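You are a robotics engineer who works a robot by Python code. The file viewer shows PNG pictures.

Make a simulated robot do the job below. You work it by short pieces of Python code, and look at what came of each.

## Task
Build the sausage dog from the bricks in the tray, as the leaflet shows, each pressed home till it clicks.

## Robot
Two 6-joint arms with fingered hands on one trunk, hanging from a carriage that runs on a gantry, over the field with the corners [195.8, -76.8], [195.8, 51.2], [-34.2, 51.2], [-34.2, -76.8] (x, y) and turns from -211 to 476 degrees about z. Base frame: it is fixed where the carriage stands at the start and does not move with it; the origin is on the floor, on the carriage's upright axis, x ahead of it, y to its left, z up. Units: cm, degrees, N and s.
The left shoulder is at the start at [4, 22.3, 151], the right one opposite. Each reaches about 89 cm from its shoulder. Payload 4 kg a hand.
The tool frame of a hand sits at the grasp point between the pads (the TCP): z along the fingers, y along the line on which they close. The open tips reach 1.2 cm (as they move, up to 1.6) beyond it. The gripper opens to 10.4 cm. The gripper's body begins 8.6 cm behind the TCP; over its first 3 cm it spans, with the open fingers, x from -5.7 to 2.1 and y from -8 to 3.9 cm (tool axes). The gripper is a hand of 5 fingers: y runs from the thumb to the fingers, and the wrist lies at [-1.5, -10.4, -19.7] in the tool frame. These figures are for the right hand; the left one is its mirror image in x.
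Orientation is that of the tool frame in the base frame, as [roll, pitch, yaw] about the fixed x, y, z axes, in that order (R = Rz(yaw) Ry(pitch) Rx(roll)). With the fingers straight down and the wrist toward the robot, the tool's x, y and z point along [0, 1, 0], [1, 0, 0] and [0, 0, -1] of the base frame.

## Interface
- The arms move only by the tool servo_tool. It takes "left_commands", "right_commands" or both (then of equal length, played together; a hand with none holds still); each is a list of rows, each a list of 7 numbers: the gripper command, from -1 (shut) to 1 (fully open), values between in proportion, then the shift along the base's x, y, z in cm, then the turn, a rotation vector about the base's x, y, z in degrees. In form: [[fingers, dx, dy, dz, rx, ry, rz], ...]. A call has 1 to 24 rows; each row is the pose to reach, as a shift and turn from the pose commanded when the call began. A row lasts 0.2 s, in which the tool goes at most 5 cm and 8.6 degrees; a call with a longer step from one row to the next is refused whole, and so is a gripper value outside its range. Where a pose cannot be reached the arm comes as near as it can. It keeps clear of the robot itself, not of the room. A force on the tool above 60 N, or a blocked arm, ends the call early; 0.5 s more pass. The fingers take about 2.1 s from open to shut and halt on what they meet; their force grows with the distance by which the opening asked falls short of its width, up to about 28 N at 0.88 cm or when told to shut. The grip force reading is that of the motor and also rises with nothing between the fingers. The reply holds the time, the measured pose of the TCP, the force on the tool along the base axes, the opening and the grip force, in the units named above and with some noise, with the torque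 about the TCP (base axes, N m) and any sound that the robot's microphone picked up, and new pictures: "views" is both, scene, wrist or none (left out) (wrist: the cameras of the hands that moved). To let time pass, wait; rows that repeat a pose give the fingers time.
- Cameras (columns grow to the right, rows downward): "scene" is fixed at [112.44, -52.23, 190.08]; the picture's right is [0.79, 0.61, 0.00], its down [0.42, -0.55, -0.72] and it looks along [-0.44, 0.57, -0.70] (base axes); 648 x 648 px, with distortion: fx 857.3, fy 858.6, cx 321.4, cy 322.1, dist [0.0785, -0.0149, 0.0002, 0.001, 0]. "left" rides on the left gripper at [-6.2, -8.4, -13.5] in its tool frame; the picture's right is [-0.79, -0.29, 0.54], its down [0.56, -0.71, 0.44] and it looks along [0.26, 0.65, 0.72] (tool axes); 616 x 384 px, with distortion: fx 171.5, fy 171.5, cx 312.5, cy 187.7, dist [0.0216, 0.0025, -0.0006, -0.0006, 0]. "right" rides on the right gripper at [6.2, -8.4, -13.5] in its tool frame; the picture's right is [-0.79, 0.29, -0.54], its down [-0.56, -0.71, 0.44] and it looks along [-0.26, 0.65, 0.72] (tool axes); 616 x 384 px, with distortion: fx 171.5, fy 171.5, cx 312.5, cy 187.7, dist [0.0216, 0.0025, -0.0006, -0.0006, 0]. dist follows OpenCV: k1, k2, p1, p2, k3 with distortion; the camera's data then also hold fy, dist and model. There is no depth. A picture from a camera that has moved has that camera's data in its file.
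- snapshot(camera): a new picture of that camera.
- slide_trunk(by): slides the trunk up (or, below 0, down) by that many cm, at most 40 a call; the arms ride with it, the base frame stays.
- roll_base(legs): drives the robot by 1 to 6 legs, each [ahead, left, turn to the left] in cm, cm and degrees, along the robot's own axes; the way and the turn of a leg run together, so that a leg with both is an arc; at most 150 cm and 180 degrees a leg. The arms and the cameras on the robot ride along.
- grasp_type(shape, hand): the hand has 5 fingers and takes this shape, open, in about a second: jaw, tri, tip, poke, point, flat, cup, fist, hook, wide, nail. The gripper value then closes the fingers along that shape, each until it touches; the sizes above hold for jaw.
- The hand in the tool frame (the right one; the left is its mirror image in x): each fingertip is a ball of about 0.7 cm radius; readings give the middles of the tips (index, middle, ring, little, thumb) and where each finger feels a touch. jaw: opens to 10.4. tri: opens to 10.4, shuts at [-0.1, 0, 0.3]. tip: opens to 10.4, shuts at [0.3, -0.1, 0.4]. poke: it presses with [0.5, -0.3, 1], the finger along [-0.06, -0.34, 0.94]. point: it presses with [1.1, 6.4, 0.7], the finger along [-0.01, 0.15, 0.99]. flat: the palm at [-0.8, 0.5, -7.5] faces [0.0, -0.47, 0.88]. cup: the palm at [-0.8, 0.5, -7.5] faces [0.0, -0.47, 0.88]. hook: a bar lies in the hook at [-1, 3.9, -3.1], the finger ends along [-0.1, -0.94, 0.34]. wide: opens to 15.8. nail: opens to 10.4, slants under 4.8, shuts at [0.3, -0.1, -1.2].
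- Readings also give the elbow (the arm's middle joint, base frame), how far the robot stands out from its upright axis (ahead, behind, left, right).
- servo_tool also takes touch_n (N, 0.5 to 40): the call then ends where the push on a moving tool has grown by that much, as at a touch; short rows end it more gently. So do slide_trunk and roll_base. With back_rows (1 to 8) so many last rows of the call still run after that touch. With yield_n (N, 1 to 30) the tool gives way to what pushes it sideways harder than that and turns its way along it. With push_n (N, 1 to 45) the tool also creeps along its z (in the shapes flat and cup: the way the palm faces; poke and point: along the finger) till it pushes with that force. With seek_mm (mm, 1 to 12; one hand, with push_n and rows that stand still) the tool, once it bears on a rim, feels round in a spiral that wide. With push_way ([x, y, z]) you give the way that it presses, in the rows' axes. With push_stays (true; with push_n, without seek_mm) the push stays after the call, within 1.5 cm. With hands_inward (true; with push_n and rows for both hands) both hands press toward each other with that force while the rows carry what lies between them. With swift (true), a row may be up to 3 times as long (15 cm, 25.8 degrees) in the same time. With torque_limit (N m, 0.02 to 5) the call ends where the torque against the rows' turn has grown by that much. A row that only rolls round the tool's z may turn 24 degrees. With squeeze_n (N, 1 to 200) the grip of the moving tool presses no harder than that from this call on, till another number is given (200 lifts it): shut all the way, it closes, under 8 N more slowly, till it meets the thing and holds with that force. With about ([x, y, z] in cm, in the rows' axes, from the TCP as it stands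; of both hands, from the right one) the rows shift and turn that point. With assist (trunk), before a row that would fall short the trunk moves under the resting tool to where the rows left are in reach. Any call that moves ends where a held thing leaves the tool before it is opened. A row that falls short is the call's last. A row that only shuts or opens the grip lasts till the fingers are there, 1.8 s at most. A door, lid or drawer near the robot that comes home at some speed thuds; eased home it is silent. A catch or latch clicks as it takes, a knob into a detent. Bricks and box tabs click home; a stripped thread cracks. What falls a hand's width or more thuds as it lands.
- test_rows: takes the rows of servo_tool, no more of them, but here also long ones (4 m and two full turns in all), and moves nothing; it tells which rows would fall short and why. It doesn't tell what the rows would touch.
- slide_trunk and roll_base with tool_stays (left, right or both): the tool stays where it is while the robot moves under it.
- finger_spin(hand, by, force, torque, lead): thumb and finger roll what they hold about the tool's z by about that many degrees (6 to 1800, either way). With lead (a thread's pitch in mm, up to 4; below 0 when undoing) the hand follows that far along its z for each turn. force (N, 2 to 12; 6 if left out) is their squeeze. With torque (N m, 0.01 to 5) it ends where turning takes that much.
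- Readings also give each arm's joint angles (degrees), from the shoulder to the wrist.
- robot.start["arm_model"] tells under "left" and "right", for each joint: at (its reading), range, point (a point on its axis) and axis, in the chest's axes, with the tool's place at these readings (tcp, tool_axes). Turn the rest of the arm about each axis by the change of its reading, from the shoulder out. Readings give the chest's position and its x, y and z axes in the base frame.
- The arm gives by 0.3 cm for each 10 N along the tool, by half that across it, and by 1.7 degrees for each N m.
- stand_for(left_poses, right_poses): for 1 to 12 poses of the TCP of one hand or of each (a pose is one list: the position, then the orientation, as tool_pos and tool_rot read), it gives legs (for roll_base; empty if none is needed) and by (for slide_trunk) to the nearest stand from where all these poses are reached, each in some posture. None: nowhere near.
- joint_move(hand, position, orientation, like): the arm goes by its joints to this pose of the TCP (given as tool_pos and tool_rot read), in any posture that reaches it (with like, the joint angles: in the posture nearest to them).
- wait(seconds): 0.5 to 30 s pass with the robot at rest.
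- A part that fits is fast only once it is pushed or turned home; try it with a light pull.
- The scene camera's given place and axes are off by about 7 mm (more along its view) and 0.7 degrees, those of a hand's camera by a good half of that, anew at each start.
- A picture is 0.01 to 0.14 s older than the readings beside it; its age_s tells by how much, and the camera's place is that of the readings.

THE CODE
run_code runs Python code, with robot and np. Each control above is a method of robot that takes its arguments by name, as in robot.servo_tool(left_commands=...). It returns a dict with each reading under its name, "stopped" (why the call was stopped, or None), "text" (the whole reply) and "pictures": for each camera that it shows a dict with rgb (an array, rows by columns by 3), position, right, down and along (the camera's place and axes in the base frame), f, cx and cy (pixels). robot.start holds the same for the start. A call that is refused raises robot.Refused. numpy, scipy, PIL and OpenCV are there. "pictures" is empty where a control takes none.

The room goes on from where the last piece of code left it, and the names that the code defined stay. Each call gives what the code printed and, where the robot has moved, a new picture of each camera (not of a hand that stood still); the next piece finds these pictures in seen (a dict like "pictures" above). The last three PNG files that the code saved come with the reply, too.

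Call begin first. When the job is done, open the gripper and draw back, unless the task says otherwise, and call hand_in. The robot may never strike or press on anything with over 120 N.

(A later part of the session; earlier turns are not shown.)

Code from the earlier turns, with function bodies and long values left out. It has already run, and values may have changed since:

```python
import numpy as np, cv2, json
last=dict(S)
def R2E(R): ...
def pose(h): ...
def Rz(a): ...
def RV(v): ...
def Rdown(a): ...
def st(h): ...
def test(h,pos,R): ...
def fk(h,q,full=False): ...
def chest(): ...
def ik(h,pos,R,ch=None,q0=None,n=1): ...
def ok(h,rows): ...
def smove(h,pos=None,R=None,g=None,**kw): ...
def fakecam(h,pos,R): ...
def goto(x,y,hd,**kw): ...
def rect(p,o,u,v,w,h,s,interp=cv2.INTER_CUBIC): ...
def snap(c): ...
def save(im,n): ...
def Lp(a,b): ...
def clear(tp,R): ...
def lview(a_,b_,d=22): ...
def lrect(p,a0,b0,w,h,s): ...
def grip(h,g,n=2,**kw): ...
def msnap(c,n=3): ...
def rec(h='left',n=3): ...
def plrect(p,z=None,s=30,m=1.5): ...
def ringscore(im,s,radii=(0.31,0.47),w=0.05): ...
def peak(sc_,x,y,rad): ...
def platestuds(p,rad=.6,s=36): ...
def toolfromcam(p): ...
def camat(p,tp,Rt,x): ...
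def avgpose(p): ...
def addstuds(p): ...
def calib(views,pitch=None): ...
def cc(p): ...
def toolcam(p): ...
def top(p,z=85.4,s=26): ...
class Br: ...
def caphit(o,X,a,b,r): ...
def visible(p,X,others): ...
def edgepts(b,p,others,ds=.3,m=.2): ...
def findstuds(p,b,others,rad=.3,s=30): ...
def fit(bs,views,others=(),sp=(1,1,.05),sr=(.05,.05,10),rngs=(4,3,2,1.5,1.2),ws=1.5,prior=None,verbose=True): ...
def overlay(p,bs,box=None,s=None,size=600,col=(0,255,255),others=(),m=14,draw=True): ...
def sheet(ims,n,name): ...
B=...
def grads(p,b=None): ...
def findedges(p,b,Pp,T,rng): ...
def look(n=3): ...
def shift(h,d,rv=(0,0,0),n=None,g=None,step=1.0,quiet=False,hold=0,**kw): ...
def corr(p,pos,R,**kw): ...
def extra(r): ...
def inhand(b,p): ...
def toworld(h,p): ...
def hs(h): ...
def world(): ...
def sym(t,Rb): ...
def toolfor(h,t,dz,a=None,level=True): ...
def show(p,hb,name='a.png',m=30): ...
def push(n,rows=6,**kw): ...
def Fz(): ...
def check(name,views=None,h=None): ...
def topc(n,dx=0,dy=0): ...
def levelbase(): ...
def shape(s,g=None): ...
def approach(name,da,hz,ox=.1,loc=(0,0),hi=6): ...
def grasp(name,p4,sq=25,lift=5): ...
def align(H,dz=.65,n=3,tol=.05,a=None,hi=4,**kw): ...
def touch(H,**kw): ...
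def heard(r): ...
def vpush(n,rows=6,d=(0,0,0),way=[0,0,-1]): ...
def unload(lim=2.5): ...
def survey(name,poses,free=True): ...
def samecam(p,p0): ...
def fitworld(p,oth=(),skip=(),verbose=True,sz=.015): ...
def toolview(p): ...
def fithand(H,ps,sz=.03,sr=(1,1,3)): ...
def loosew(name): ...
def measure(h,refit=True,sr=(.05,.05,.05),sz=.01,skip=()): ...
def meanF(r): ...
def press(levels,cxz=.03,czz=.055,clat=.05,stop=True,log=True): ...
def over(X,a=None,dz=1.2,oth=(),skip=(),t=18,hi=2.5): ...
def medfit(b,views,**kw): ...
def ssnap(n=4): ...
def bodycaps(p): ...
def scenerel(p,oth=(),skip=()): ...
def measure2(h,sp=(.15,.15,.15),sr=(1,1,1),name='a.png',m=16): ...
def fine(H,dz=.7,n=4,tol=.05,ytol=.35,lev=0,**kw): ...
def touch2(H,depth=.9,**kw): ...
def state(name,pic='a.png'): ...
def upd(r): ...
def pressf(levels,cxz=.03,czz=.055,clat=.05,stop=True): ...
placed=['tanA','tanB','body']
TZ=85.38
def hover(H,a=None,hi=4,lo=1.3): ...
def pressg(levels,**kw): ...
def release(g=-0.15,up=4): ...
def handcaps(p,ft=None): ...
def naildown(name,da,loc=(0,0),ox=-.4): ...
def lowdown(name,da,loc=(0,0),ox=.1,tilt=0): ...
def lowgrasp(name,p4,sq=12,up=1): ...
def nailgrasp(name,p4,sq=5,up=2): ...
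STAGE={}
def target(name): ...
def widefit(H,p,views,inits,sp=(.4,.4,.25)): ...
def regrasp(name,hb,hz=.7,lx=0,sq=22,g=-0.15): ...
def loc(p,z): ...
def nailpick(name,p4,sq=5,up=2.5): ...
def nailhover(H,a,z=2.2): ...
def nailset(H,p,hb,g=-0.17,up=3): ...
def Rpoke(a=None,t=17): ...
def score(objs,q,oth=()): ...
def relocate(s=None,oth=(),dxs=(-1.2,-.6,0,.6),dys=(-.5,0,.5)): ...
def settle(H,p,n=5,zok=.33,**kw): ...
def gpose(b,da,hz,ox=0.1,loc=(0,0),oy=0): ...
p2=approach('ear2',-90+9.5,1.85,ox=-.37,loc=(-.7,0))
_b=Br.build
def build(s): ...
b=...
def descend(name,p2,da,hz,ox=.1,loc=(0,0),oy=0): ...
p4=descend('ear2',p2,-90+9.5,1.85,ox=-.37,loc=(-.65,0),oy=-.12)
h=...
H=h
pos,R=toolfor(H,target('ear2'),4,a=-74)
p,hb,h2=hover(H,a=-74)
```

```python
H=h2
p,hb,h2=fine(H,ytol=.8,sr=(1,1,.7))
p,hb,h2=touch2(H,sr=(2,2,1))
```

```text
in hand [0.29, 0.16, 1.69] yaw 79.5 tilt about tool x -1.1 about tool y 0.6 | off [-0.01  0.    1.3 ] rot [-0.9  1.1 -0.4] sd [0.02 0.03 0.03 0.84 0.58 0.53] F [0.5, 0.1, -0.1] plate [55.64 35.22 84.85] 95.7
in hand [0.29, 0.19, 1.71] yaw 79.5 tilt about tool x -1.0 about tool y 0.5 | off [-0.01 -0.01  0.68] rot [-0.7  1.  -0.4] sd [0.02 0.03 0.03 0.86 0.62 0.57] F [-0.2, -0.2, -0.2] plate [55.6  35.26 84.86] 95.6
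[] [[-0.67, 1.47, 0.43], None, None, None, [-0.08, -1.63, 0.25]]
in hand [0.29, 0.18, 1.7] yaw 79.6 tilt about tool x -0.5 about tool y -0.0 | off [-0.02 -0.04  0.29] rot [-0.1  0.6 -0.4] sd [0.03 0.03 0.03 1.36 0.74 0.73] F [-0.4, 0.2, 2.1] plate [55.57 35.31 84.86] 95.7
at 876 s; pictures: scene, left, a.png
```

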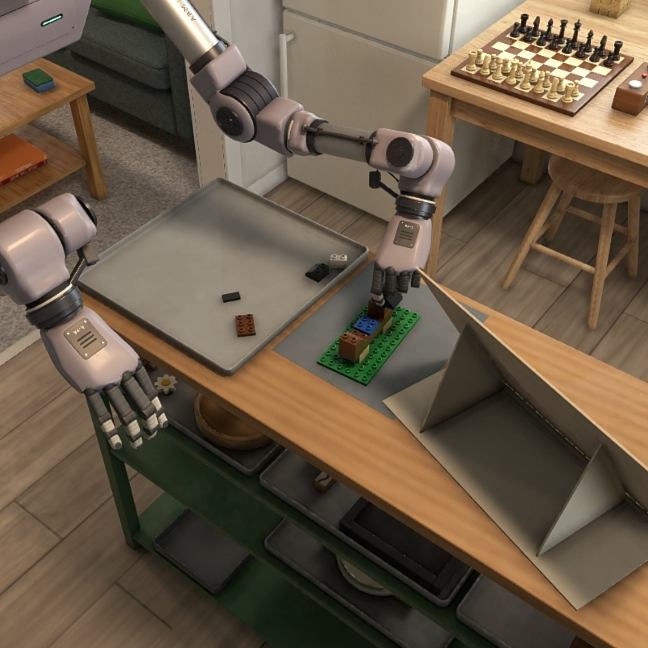

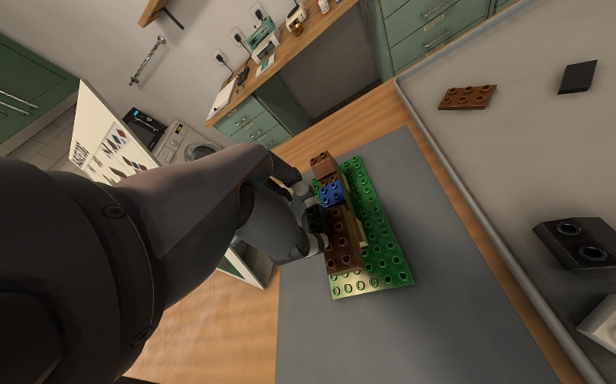

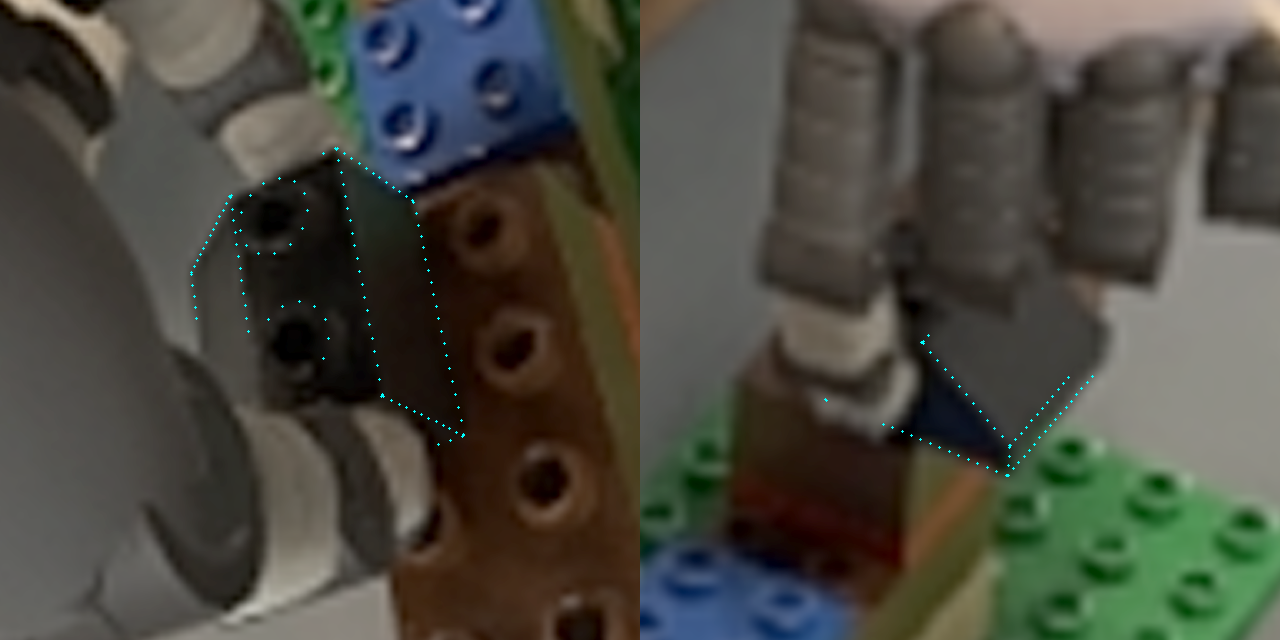

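```python
c=pressg([4,6,8,10,12],cxz=.02);print(c,last['left_touch'])
p,hb,h2=measure2(H,sr=(4,4,1),sp=(.2,.2,.3))
```

```text
4 pos [56.55, 38.73, 93.87] F [ 0.2 -0.5  3.4] T [0.02, 0.01, 0.05] w 2.58 []
6 pos [56.53, 38.77, 93.87] F [ 0.1 -0.3  4.2] T [0.0, 0.01, 0.07] w 2.58 []
8 pos [56.48, 38.83, 93.75] F [ 0.4 -0.3  5.8] T [0.04, 0.07, 0.0] w 2.61 []
10 pos [56.48, 38.82, 93.72] F [ 0.2 -0.1 11.3] T [0.12, 0.11, 0.02] w 2.6 []
12 pos [56.48, 38.82, 93.72] F [ 0.2  0.  10.9] T [0.16, 0.07, -0.02] w 2.6 []
False [[-0.67, 1.61, 0.37], None, None, None, [-0.2, -1.74, 0.58]]
in hand [0.29, 0.21, 1.67] yaw 79.4 tilt about tool x 0.0 about tool y -0.3 | off [-0.02 -0.02  0.11] rot [-0.  -0.  -0.2] sd [0.03 0.04 0.03 1.52 0.86 0.73] F [-0.1, -0.1, 11.0] plate [55.56 35.31 84.87] 95.3
at 885 s; pictures: scene, a.png
```

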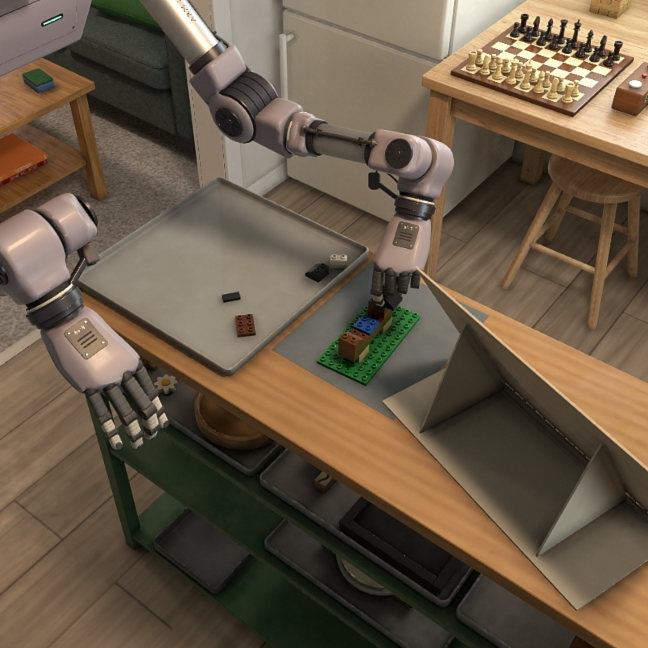

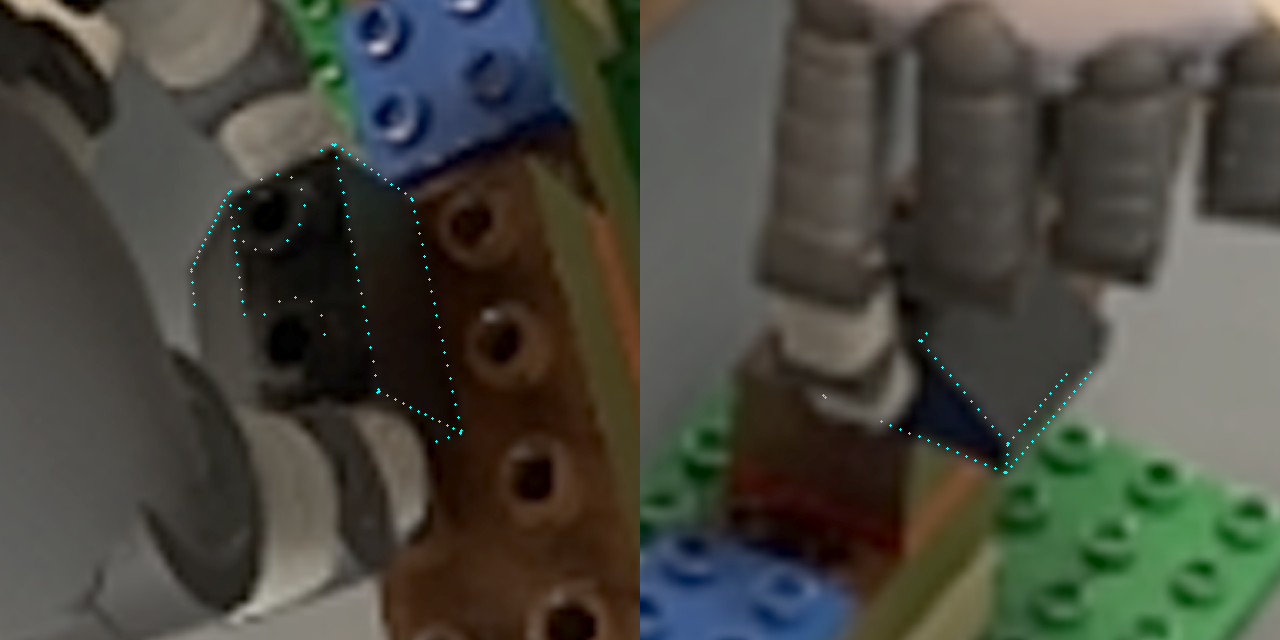

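```python
press([5],cxz=.02,stop=False);press([1],cxz=.02,stop=False);press([.5],cxz=.02,stop=False)
r=grip('left',-0.27,1)
r=shift('left',[0,0,.3],n=2)
r=grip('left',-1,2,squeeze_n=16);extra(r)
H2=H.copy();H2.pos[2]+=.25
p,hb,h2=measure2(H2,sr=(4,4,1),sp=(.2,.2,.3))
c=pressg([3,5,7,9,11,13],cxz=.02);print(c,last['left_touch'])
p,hb,h2=measure2(h2,sr=(4,4,1),sp=(.2,.2,.3))
```

```text
5 pos [56.48, 38.83, 93.73] F [ 0.  -0.4  6.1] T [0.08, 0.05, -0.02] w 2.59 []
1 pos [56.45, 38.86, 93.75] F [ 0.4 -0.8  2.3] T [0.06, 0.01, 0.01] w 2.59 []
0.5 pos [56.43, 38.84, 93.75] F [ 0.1 -0.2  0.8] T [0.01, 0.02, -0.01] w 2.59 []
left pos [56.52, 38.7, 94.05] rot [179.9, -0.1, 15.8] F [-0.1, -0.5, 0.6] w 3.83 gf 0.0 q [35.1, 7.5, 0.0, 64.0, 42.4, -90.2, -74.8]
left_ft_force: [0.1, 0.3, -0.8] | left_mean force: [0.01, -0.09, -0.09] | left_ft_torque: [0.0, 0.02, -0.03] | left_gripper_width: 2.63 | left_grip_force: 16.4 | left_touch: [[-0.51, 1.51, 0.44], -, -, -, [0.09, -1.57, 0.27]] | left joints allow a turn about the tool's z of: [30.0, -100.0] | stops so far: 2
in hand [0.36, 0.18, 2.05] yaw 78.5 tilt about tool x 0.1 about tool y 0.1 | off [-0.03 -0.02  0.09] rot [-0.2  0.1  1.1] sd [0.03 0.03 0.03 1.59 0.85 0.7 ] F [0.3, 0.2, -0.2] plate [55.61 35.41 84.86] 93.0
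3 pos [56.65, 38.74, 94.04] F [-0.1 -0.5  0.8] T [-0.05, -0.03, -0.03] w 2.63 []
5 pos [56.67, 38.77, 94.0] F [ 0.8 -1.2  3.8] T [-0.04, 0.02, -0.01] w 2.64 []
>>> 899.3 heard: click
7 pos [56.76, 38.74, 93.81] F [ 0.5 -0.1  4.3] T [-0.02, -0.02, -0.04] w 2.64 ['heard: click']
True [[-0.5, 1.51, 0.38], None, None, None, [-0.11, -1.61, 0.25]]
in hand [0.33, 0.14, 1.91] yaw 78.3 tilt about tool x -0.3 about tool y 0.7 | off [ 0.01 -0.02  0.  ] rot [-1.   0.4  0.6] sd [0.03 0.04 0.03 1.62 0.94 0.7 ] F [-0.1, -0.2, 3.9] plate [55.65 35.33 84.85] 93.4
at 900 s; pictures: scene, a.png
```

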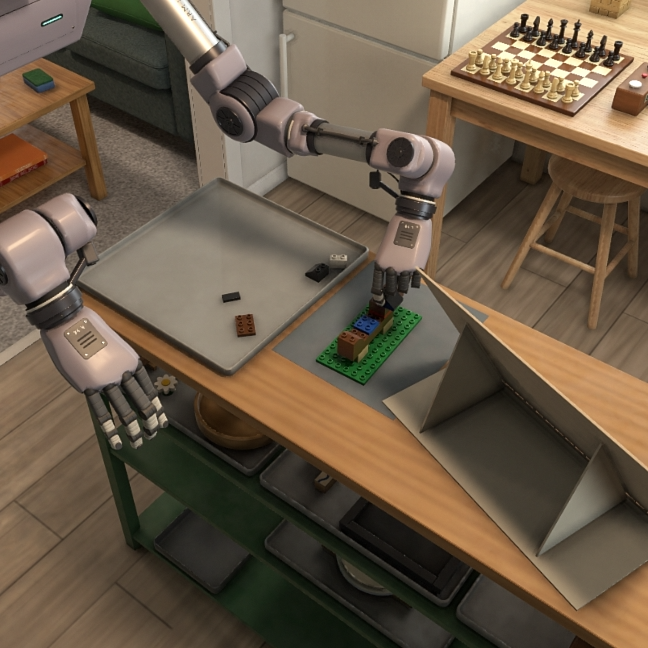

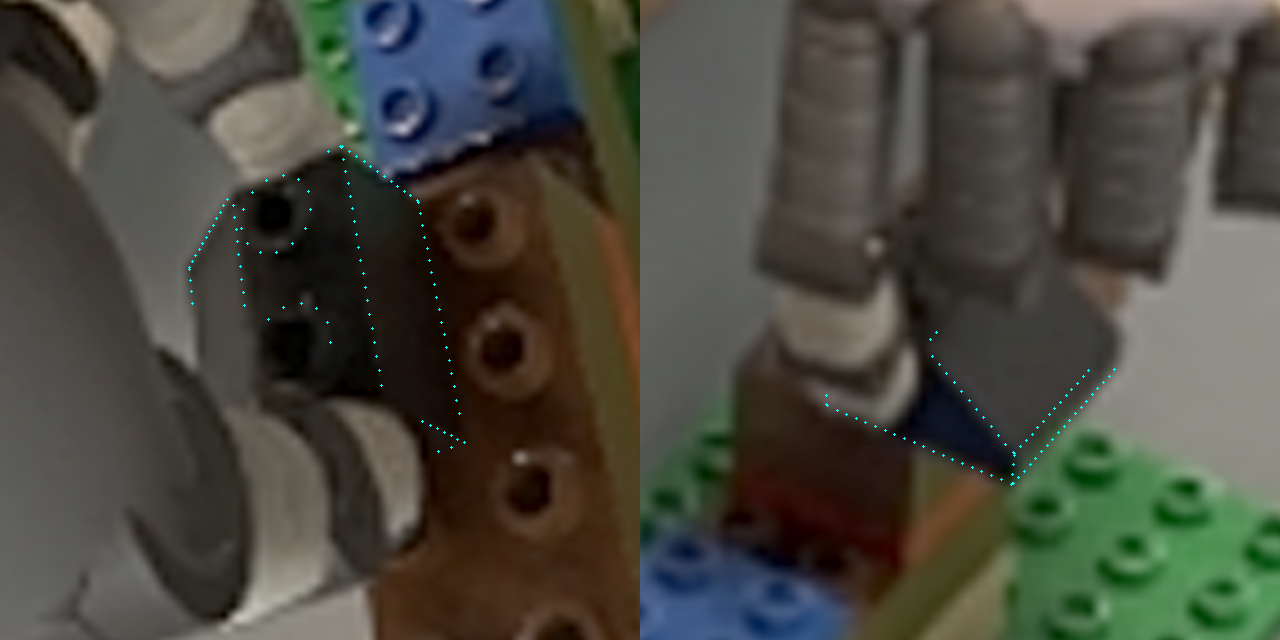

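```python
release(g=-0.25,up=4);placed.append('ear2')
state('ear2',pic='c.png')
r=smove('left',[48,44,99],Rdown(-45),quiet=True)
r=goto(-10,15,0)
grip('left',-0.5,1);print(last['left_gripper_width'],last['left_fingertips'])
p2=approach('white',-77,1.65,ox=-.33)
e1=B['ear1'];fit(e1,[p2],sp=(.3,.3,.03),rngs=(3,2,1.2))
sheet([overlay(p2,[B['white'],e1],m=20),overlay(ssnap(),[B['white'],e1],m=20)],2,'b.png')
```

```text
ear2 off [ 0.02 -0.    0.02] rot [-0.  -1.3  0.9] sd [0.02 0.02 0.02 0.79 0.86 0.58] plate [55.63 35.37 84.85] 93.4
[-10.2, 15.53, 0.2] [59.7, 9.4, 41.9, 33.3]
2.77 [[-0.74, 1.85, 0.42], [1.09, -0.39, -4.69], [2.59, -0.67, -5.46], [4.2, -1.06, -6.08], [0.0, -2.04, 0.38]]
white [39.91, 47.23, 85.39] [0.0, 0.0, 36.4] n 61 med 0.09 sd [0.03, 0.01, 0.05, 0.05, 0.05, 0.72]
white [39.82, 47.24, 85.39] [0.0, -0.0, 36.2] n 45 med 0.09 sd [0.03, 0.02, 0.05, 0.05, 0.05, 0.85]
ear1 [38.3, 42.7, 85.39] [-0.0, 0.0, 179.7] n 75 med 0.15 sd [0.02, 0.02, 0.03, 0.05, 0.05, 0.63]
at 913 s; pictures: scene, right, left, c.png, a.png, b.png
```

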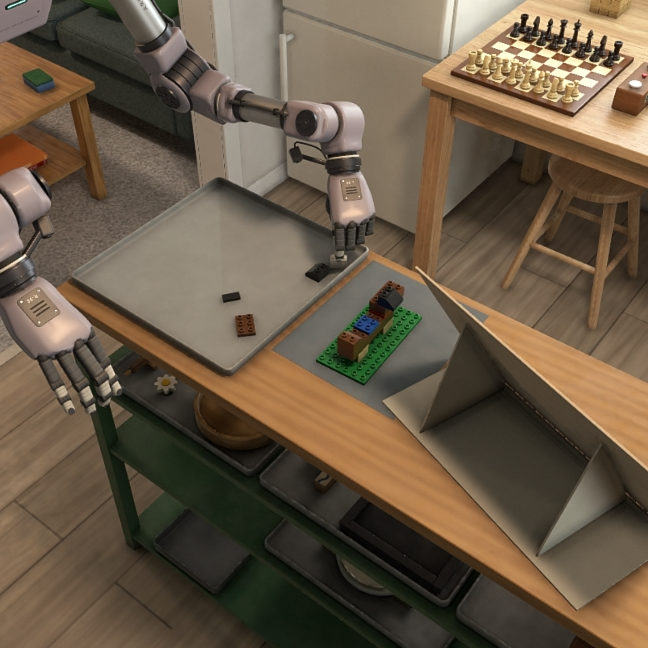

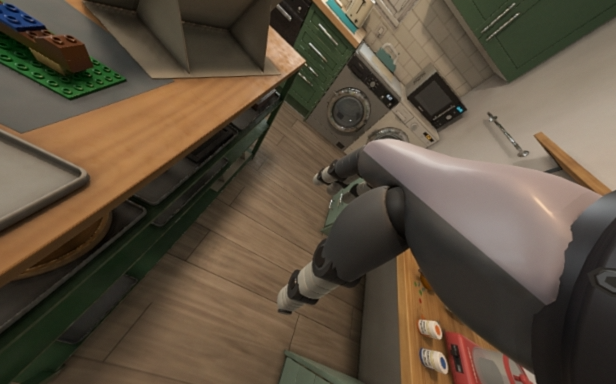

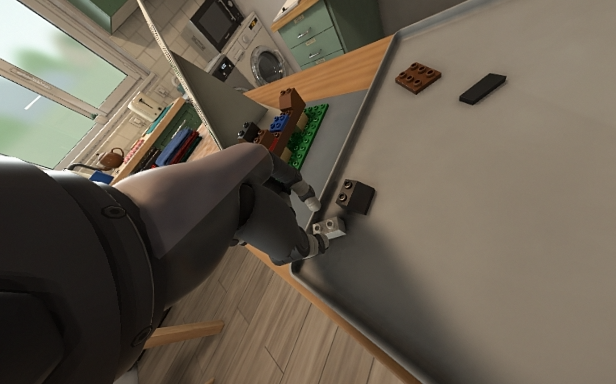

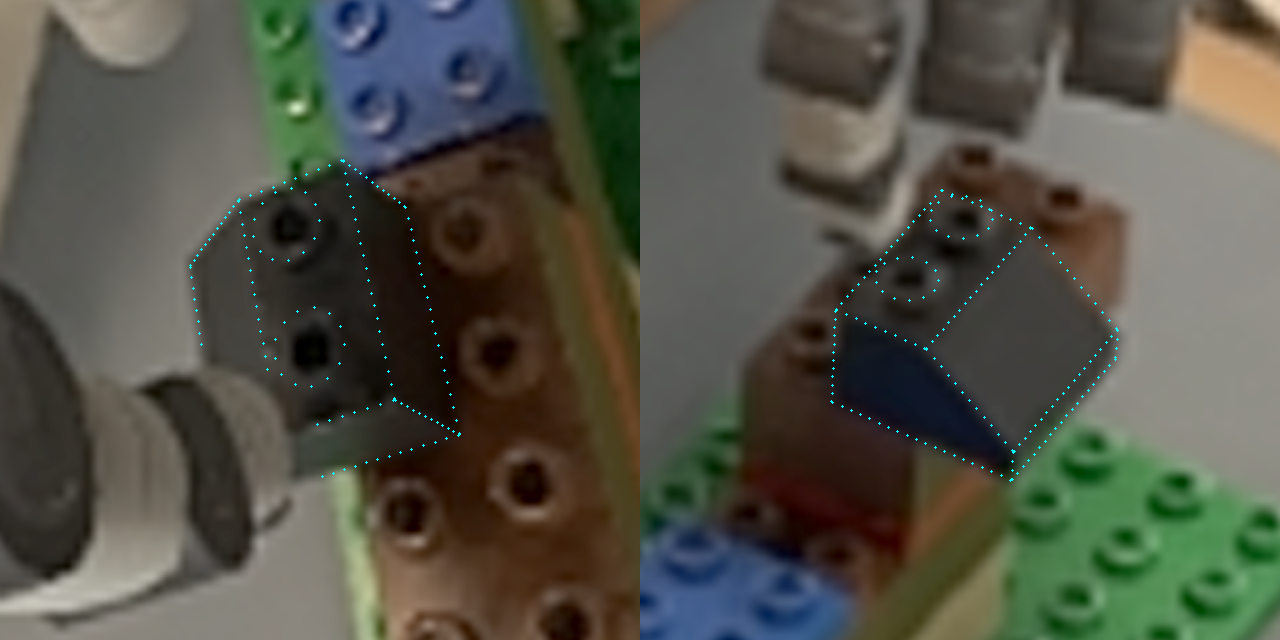

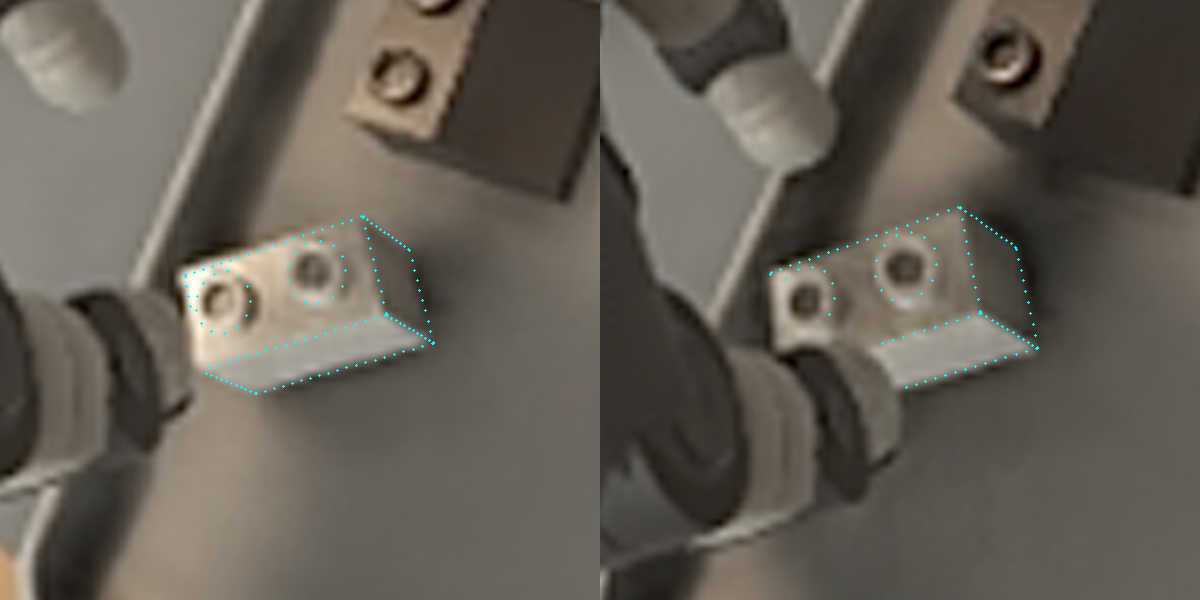

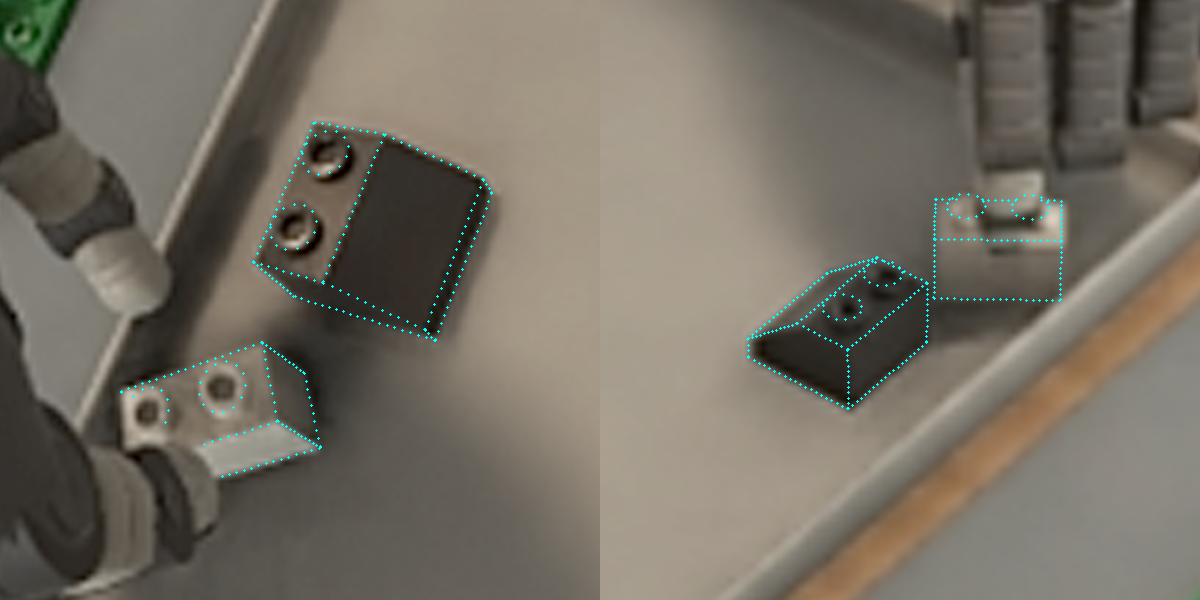

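```python
import inspect
print(STAGE)
from PIL import Image
s=robot.snapshot(camera='scene')['pictures']['scene'];Image.fromarray(s['rgb']).resize((1296,1296),Image.LANCZOS).save('s.png')
l=robot.snapshot(camera='left')['pictures']['left'];Image.fromarray(l['rgb']).resize((1232,768),Image.LANCZOS).save('l.png')
```

```text
{}
at 913 s; pictures: s.png, l.png
```

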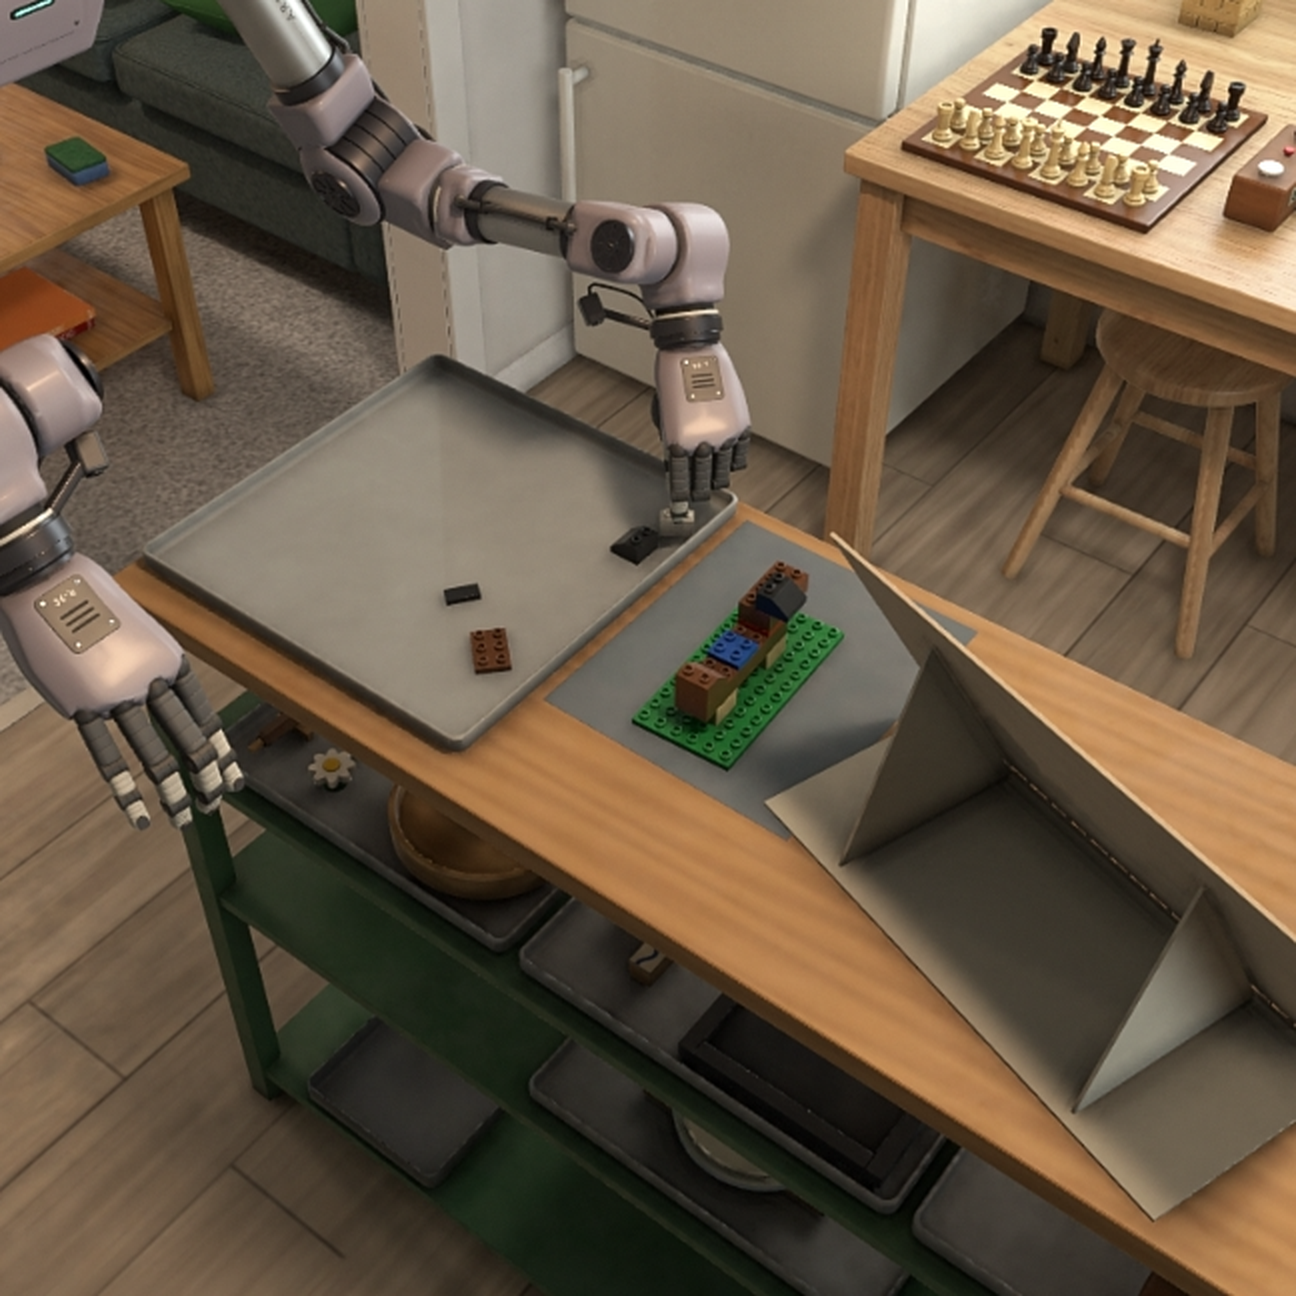

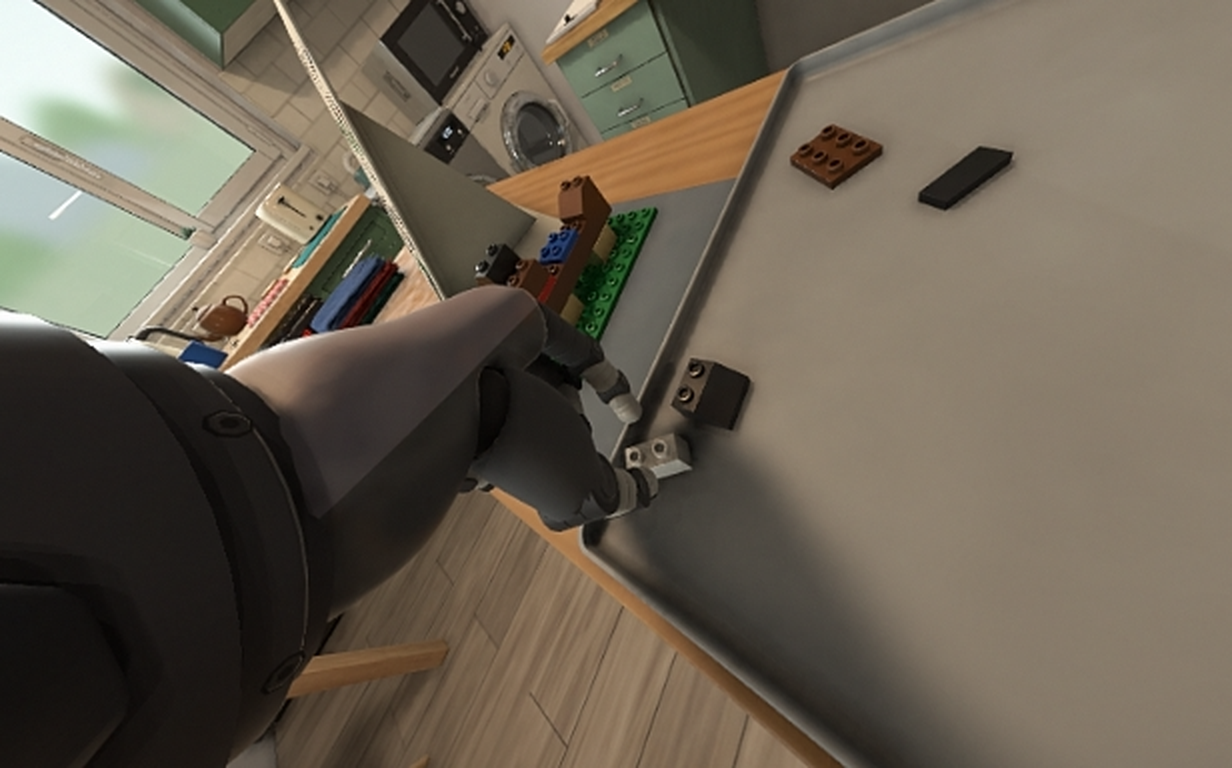

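```python
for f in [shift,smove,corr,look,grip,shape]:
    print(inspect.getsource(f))
p4=descend('white',p2,-77,1.65,ox=-.33)
s=ssnap();sheet([overlay(p4,B['white'],m=24),overlay(s,B['white'],m=24)],2,'a.png');print(last['left_fingertips'],last['left_ft_force'])
```

```text
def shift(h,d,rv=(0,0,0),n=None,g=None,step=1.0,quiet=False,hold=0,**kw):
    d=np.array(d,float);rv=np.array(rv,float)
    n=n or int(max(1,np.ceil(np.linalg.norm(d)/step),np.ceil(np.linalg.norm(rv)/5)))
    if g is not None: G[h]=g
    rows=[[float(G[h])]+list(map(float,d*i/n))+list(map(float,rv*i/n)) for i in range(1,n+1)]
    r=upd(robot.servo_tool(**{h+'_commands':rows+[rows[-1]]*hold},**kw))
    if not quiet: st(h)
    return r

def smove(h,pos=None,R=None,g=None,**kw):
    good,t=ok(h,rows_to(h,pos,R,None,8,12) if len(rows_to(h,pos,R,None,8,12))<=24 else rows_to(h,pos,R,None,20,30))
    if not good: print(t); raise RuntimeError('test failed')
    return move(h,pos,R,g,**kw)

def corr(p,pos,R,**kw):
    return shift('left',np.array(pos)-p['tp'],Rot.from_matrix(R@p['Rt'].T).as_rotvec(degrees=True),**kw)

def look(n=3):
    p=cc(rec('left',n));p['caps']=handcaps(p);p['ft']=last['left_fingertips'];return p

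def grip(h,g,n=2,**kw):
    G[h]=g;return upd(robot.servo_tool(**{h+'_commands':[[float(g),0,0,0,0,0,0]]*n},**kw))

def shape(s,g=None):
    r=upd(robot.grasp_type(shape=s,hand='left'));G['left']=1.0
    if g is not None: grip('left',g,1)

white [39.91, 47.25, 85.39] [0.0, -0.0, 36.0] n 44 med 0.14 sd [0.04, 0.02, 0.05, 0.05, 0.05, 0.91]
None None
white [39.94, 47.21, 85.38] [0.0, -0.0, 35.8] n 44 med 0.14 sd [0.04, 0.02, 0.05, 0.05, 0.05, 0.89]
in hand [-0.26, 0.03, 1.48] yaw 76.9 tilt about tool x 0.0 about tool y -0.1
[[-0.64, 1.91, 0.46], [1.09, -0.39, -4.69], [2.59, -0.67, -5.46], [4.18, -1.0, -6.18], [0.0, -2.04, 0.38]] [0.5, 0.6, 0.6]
at 917 s; pictures: scene, left, a.png
```

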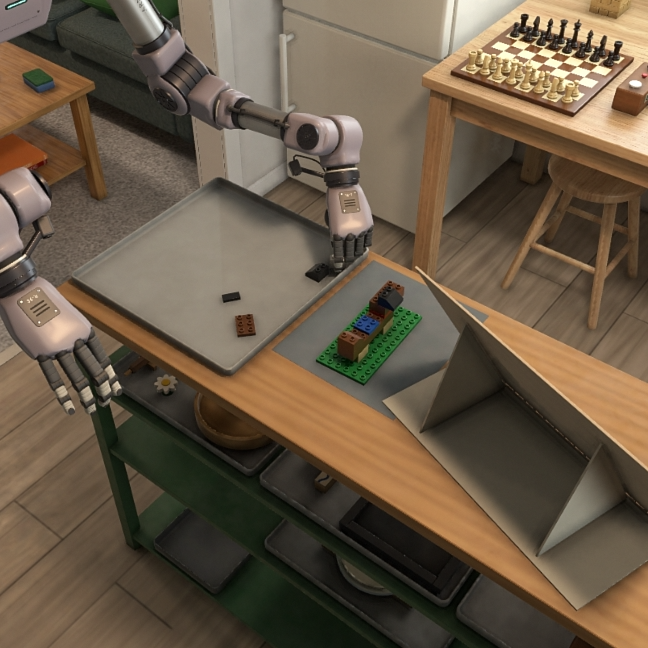

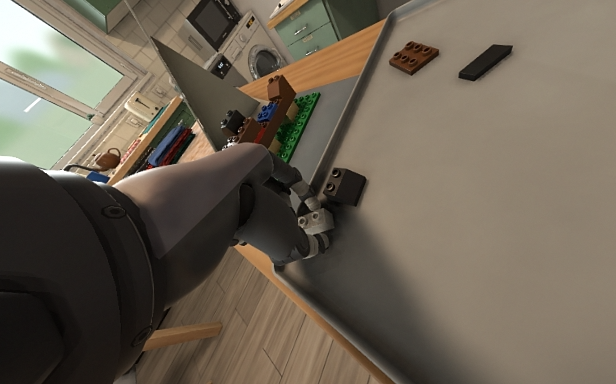

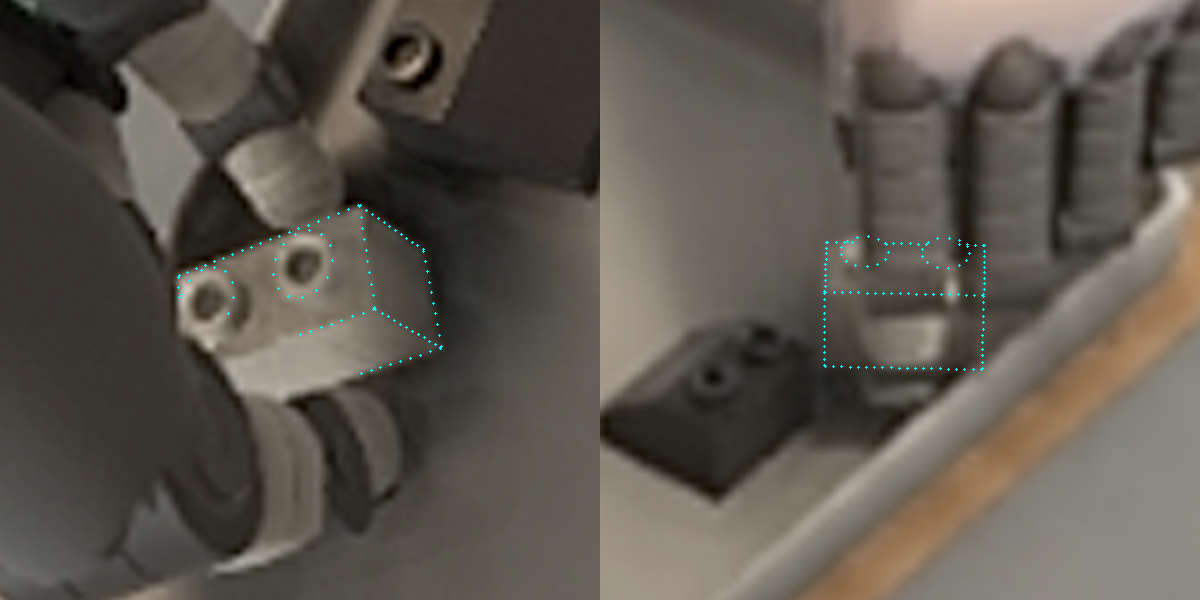

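```python
H=grasp('white',p4,sq=12,lift=4)
```

```text
left_ft_force: [-0.6, 0.0, 0.8] | left_mean force: [-0.17, 0.07, -0.07] | left_ft_torque: [-0.04, -0.02, 0.0] | left_gripper_width: 1.22 | left_grip_force: 12.2 | left_touch: [[-0.49, 0.65, 0.41], -, -, -, [-0.02, -0.78, 0.34]] | left joints allow a turn about the tool's z of: [80.0, -200.0] | stops so far: 2
[[-0.63, 1.12, 0.39], [1.02, -0.42, -5.39], [2.59, -0.73, -6.23], [4.16, -1.03, -6.66], [0.07, -1.19, 0.2]]
white [40.08, 47.22, 85.39] [0.8, 0.2, 29.7] n 29 med 0.15 sd [0.05, 0.03, 0.04, 1.17, 1.21, 1.24]
in hand [-0.16, 0.14, 1.47] yaw 70.7 tilt about tool x 0.8 about tool y -0.0
left_ft_force: [0.7, -0.2, -0.1] | left_ft_torque: [-0.02, 0.02, -0.01] | left_gripper_width: 1.2 | left_grip_force: 12.1 | left_touch: [[-0.47, 0.67, 0.4], -, -, -, [-0.13, -0.74, 0.28]] | left joints allow a turn about the tool's z of: [120.0, -210.0] | stops so far: 2
white [40.09, 47.17, 89.39] [0.8, 0.3, 31.3] n 36 med 0.14 sd [0.05, 0.03, 0.04, 0.99, 0.99, 1.14]
in hand [-0.21, 0.11, 1.48] yaw 72.4 tilt about tool x 0.8 about tool y -0.2
at 921 s; pictures: scene, left, b.png
```

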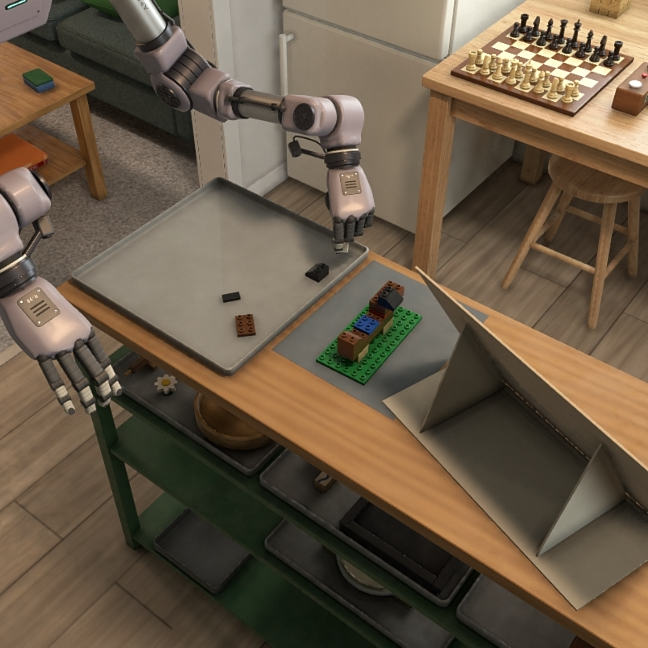

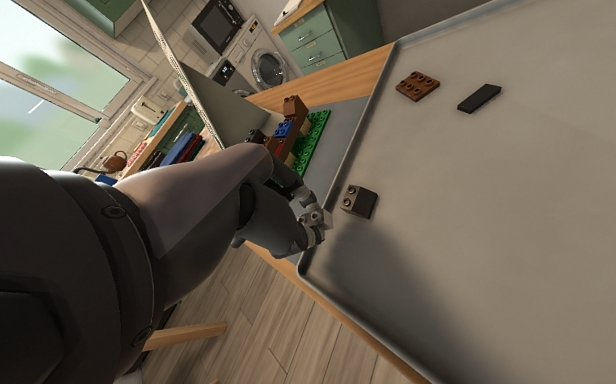

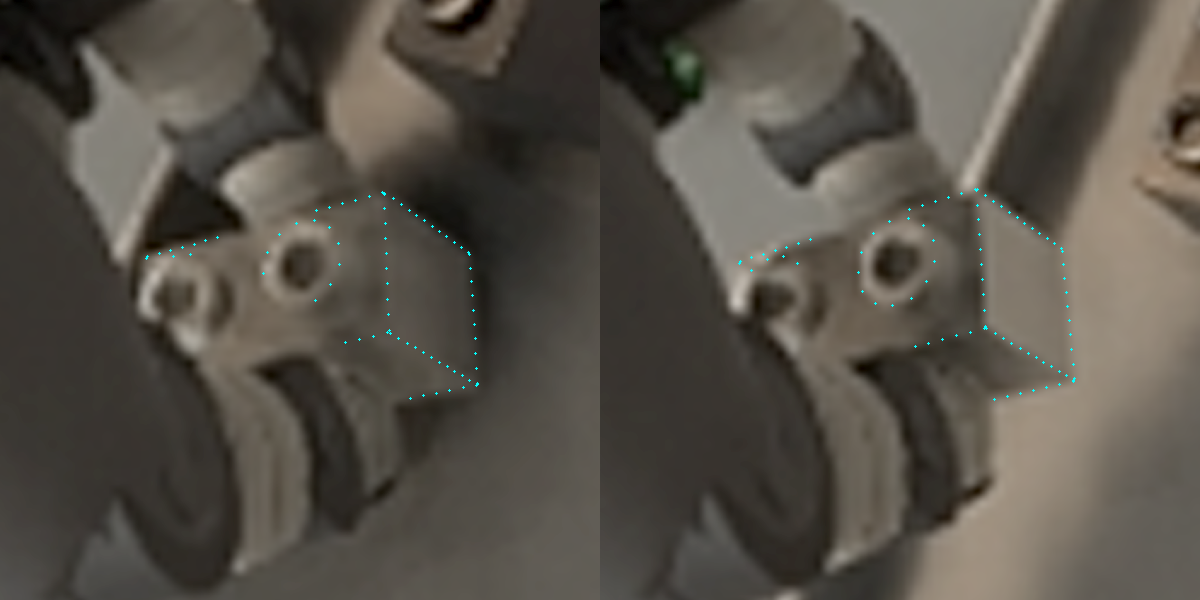

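```python
tp,Rt=pose('left');print(tp)
r=smove('left',[27,41,tp[2]],Rdown(-65),quiet=True);extra(r)
r=shift('left',[0,0,-3.3],quiet=True,touch_n=3)
r=shift('left',[0,0,-1.0],n=10,quiet=True,touch_n=1.5);extra(r);print(pose('left')[0])
p=look();b=toworld(H,p);print(b)
r=grip('left',-.5,2);r=shift('left',[0,0,4],quiet=True);extra(r)
p=look();b.pos[2]=TZ;b.R=Rz(b.yaw());fit(b,[p],sp=(.5,.5,.05));B['white'].pos=b.pos.copy();B['white'].R=b.R.copy()
s=ssnap();sheet([overlay(p,B['white'],m=24),overlay(s,B['white'],m=24)],2,'a.png')
```

```text
[40.11 47.36 90.88]
left_ft_force: [0.8, 0.2, -0.2] | left_ft_torque: [0.02, -0.05, 0.0] | left_gripper_width: 1.2 | left_grip_force: 11.7 | left_touch: [[-0.53, 0.66, 0.47], -, -, -, [-0.09, -0.72, 0.37]] | left joints allow a turn about the tool's z of: [40.0, -80.0] | stops so far: 2
left_ft_force: [0.1, -1.0, 0.3] | left_ft_torque: [0.03, 0.0, 0.01] | left_gripper_width: 1.24 | left_grip_force: 12.7 | left_touch: [[-0.53, 0.73, 0.4], -, -, -, [-0.19, -0.84, 0.28]] | left joints allow a turn about the tool's z of: [50.0, -90.0] | stops so far: 2 | stopped in row 10 (left hand): the force on the tool changed by as much as was asked; the commanded pose now lies on the row's line, as far along as the tool got
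[26.94 41.17 86.85]
white [26.81, 40.94, 85.37] [0.7, 0.7, 7.6]
left_ft_force: [-0.2, 0.7, 0.4] | left_ft_torque: [0.02, -0.02, 0.0] | left_gripper_width: 2.7 | left_grip_force: 0.0 | left joints allow a turn about the tool's z of: [40.0, -80.0] | stops so far: 2
white [26.75, 40.9, 85.38] [0.0, 0.0, 12.1] n 46 med 0.09 sd [0.03, 0.02, 0.05, 0.05, 0.05, 0.88]
at 930 s; pictures: scene, left, a.png
```

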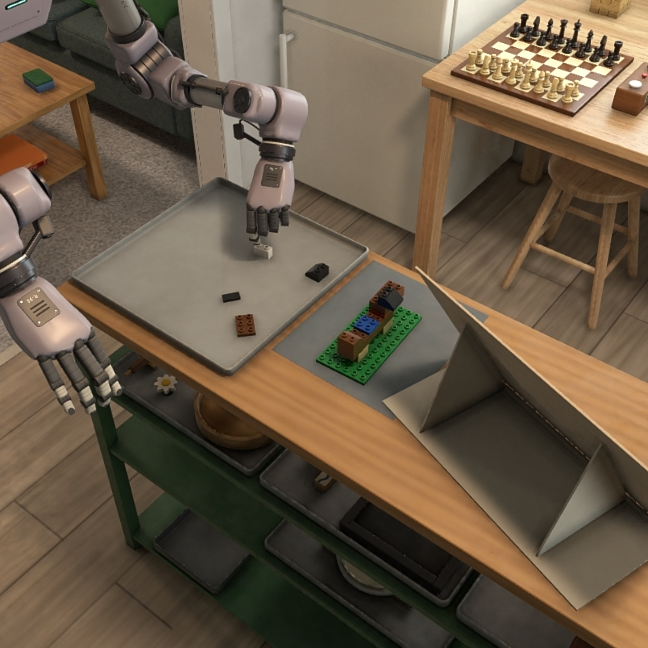

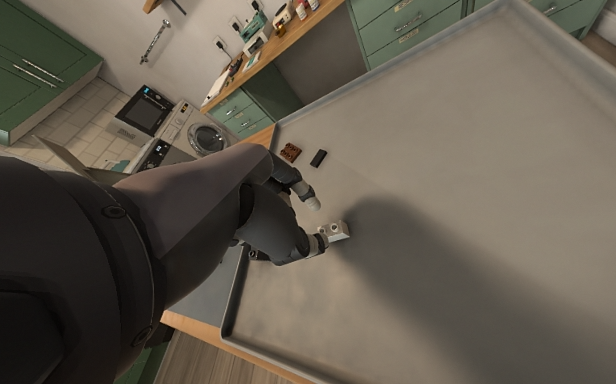

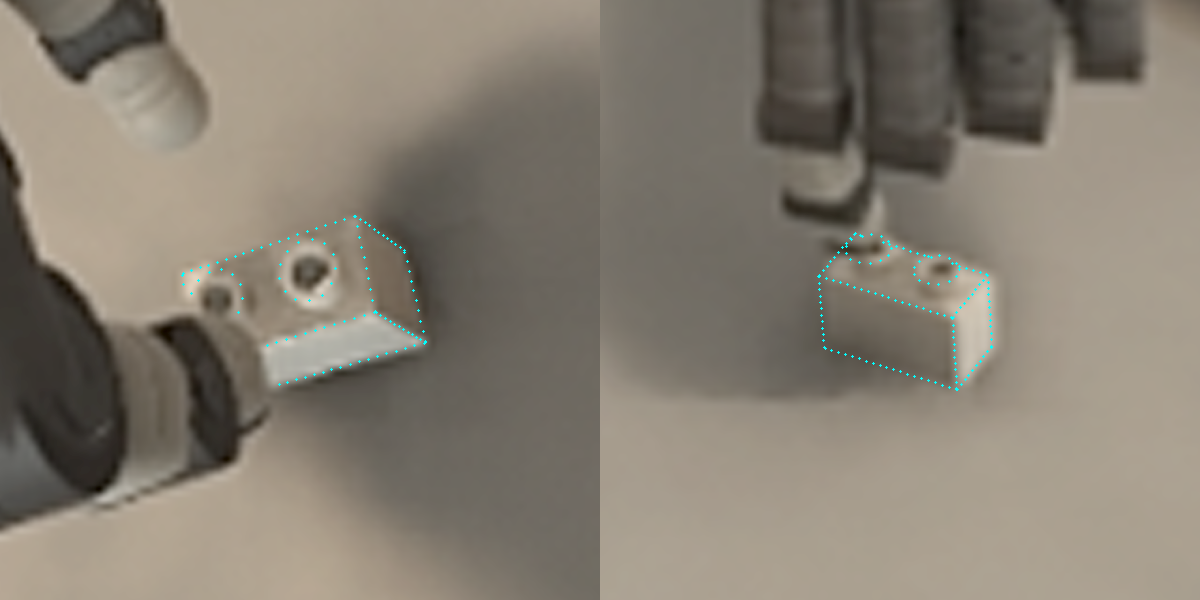

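```python
r=grip('left',-.22,1)
p2=approach('ear1',99.5,2.1,ox=-.37,loc=(-.65,0))
print(last['left_gripper_width'],last['left_fingertips'],last['left_tool_rot'])
```

```text
ear1 [38.32, 42.59, 85.38] [-0.0, -0.0, 179.4] n 78 med 0.13 sd [0.02, 0.02, 0.05, 0.05, 0.05, 0.79]
ear1 [38.31, 42.7, 85.36] [-0.0, -0.0, 179.7] n 56 med 0.17 sd [0.02, 0.02, 0.05, 0.05, 0.05, 0.82]
4.08 [[-0.78, 2.73, 0.39], [1.02, -0.37, -4.78], [2.59, -0.66, -5.58], [4.25, -0.99, -6.15], [0.02, -2.75, 0.32]] [-179.6, 0.0, 9.1]
at 935 s; pictures: scene, left, a.png
```

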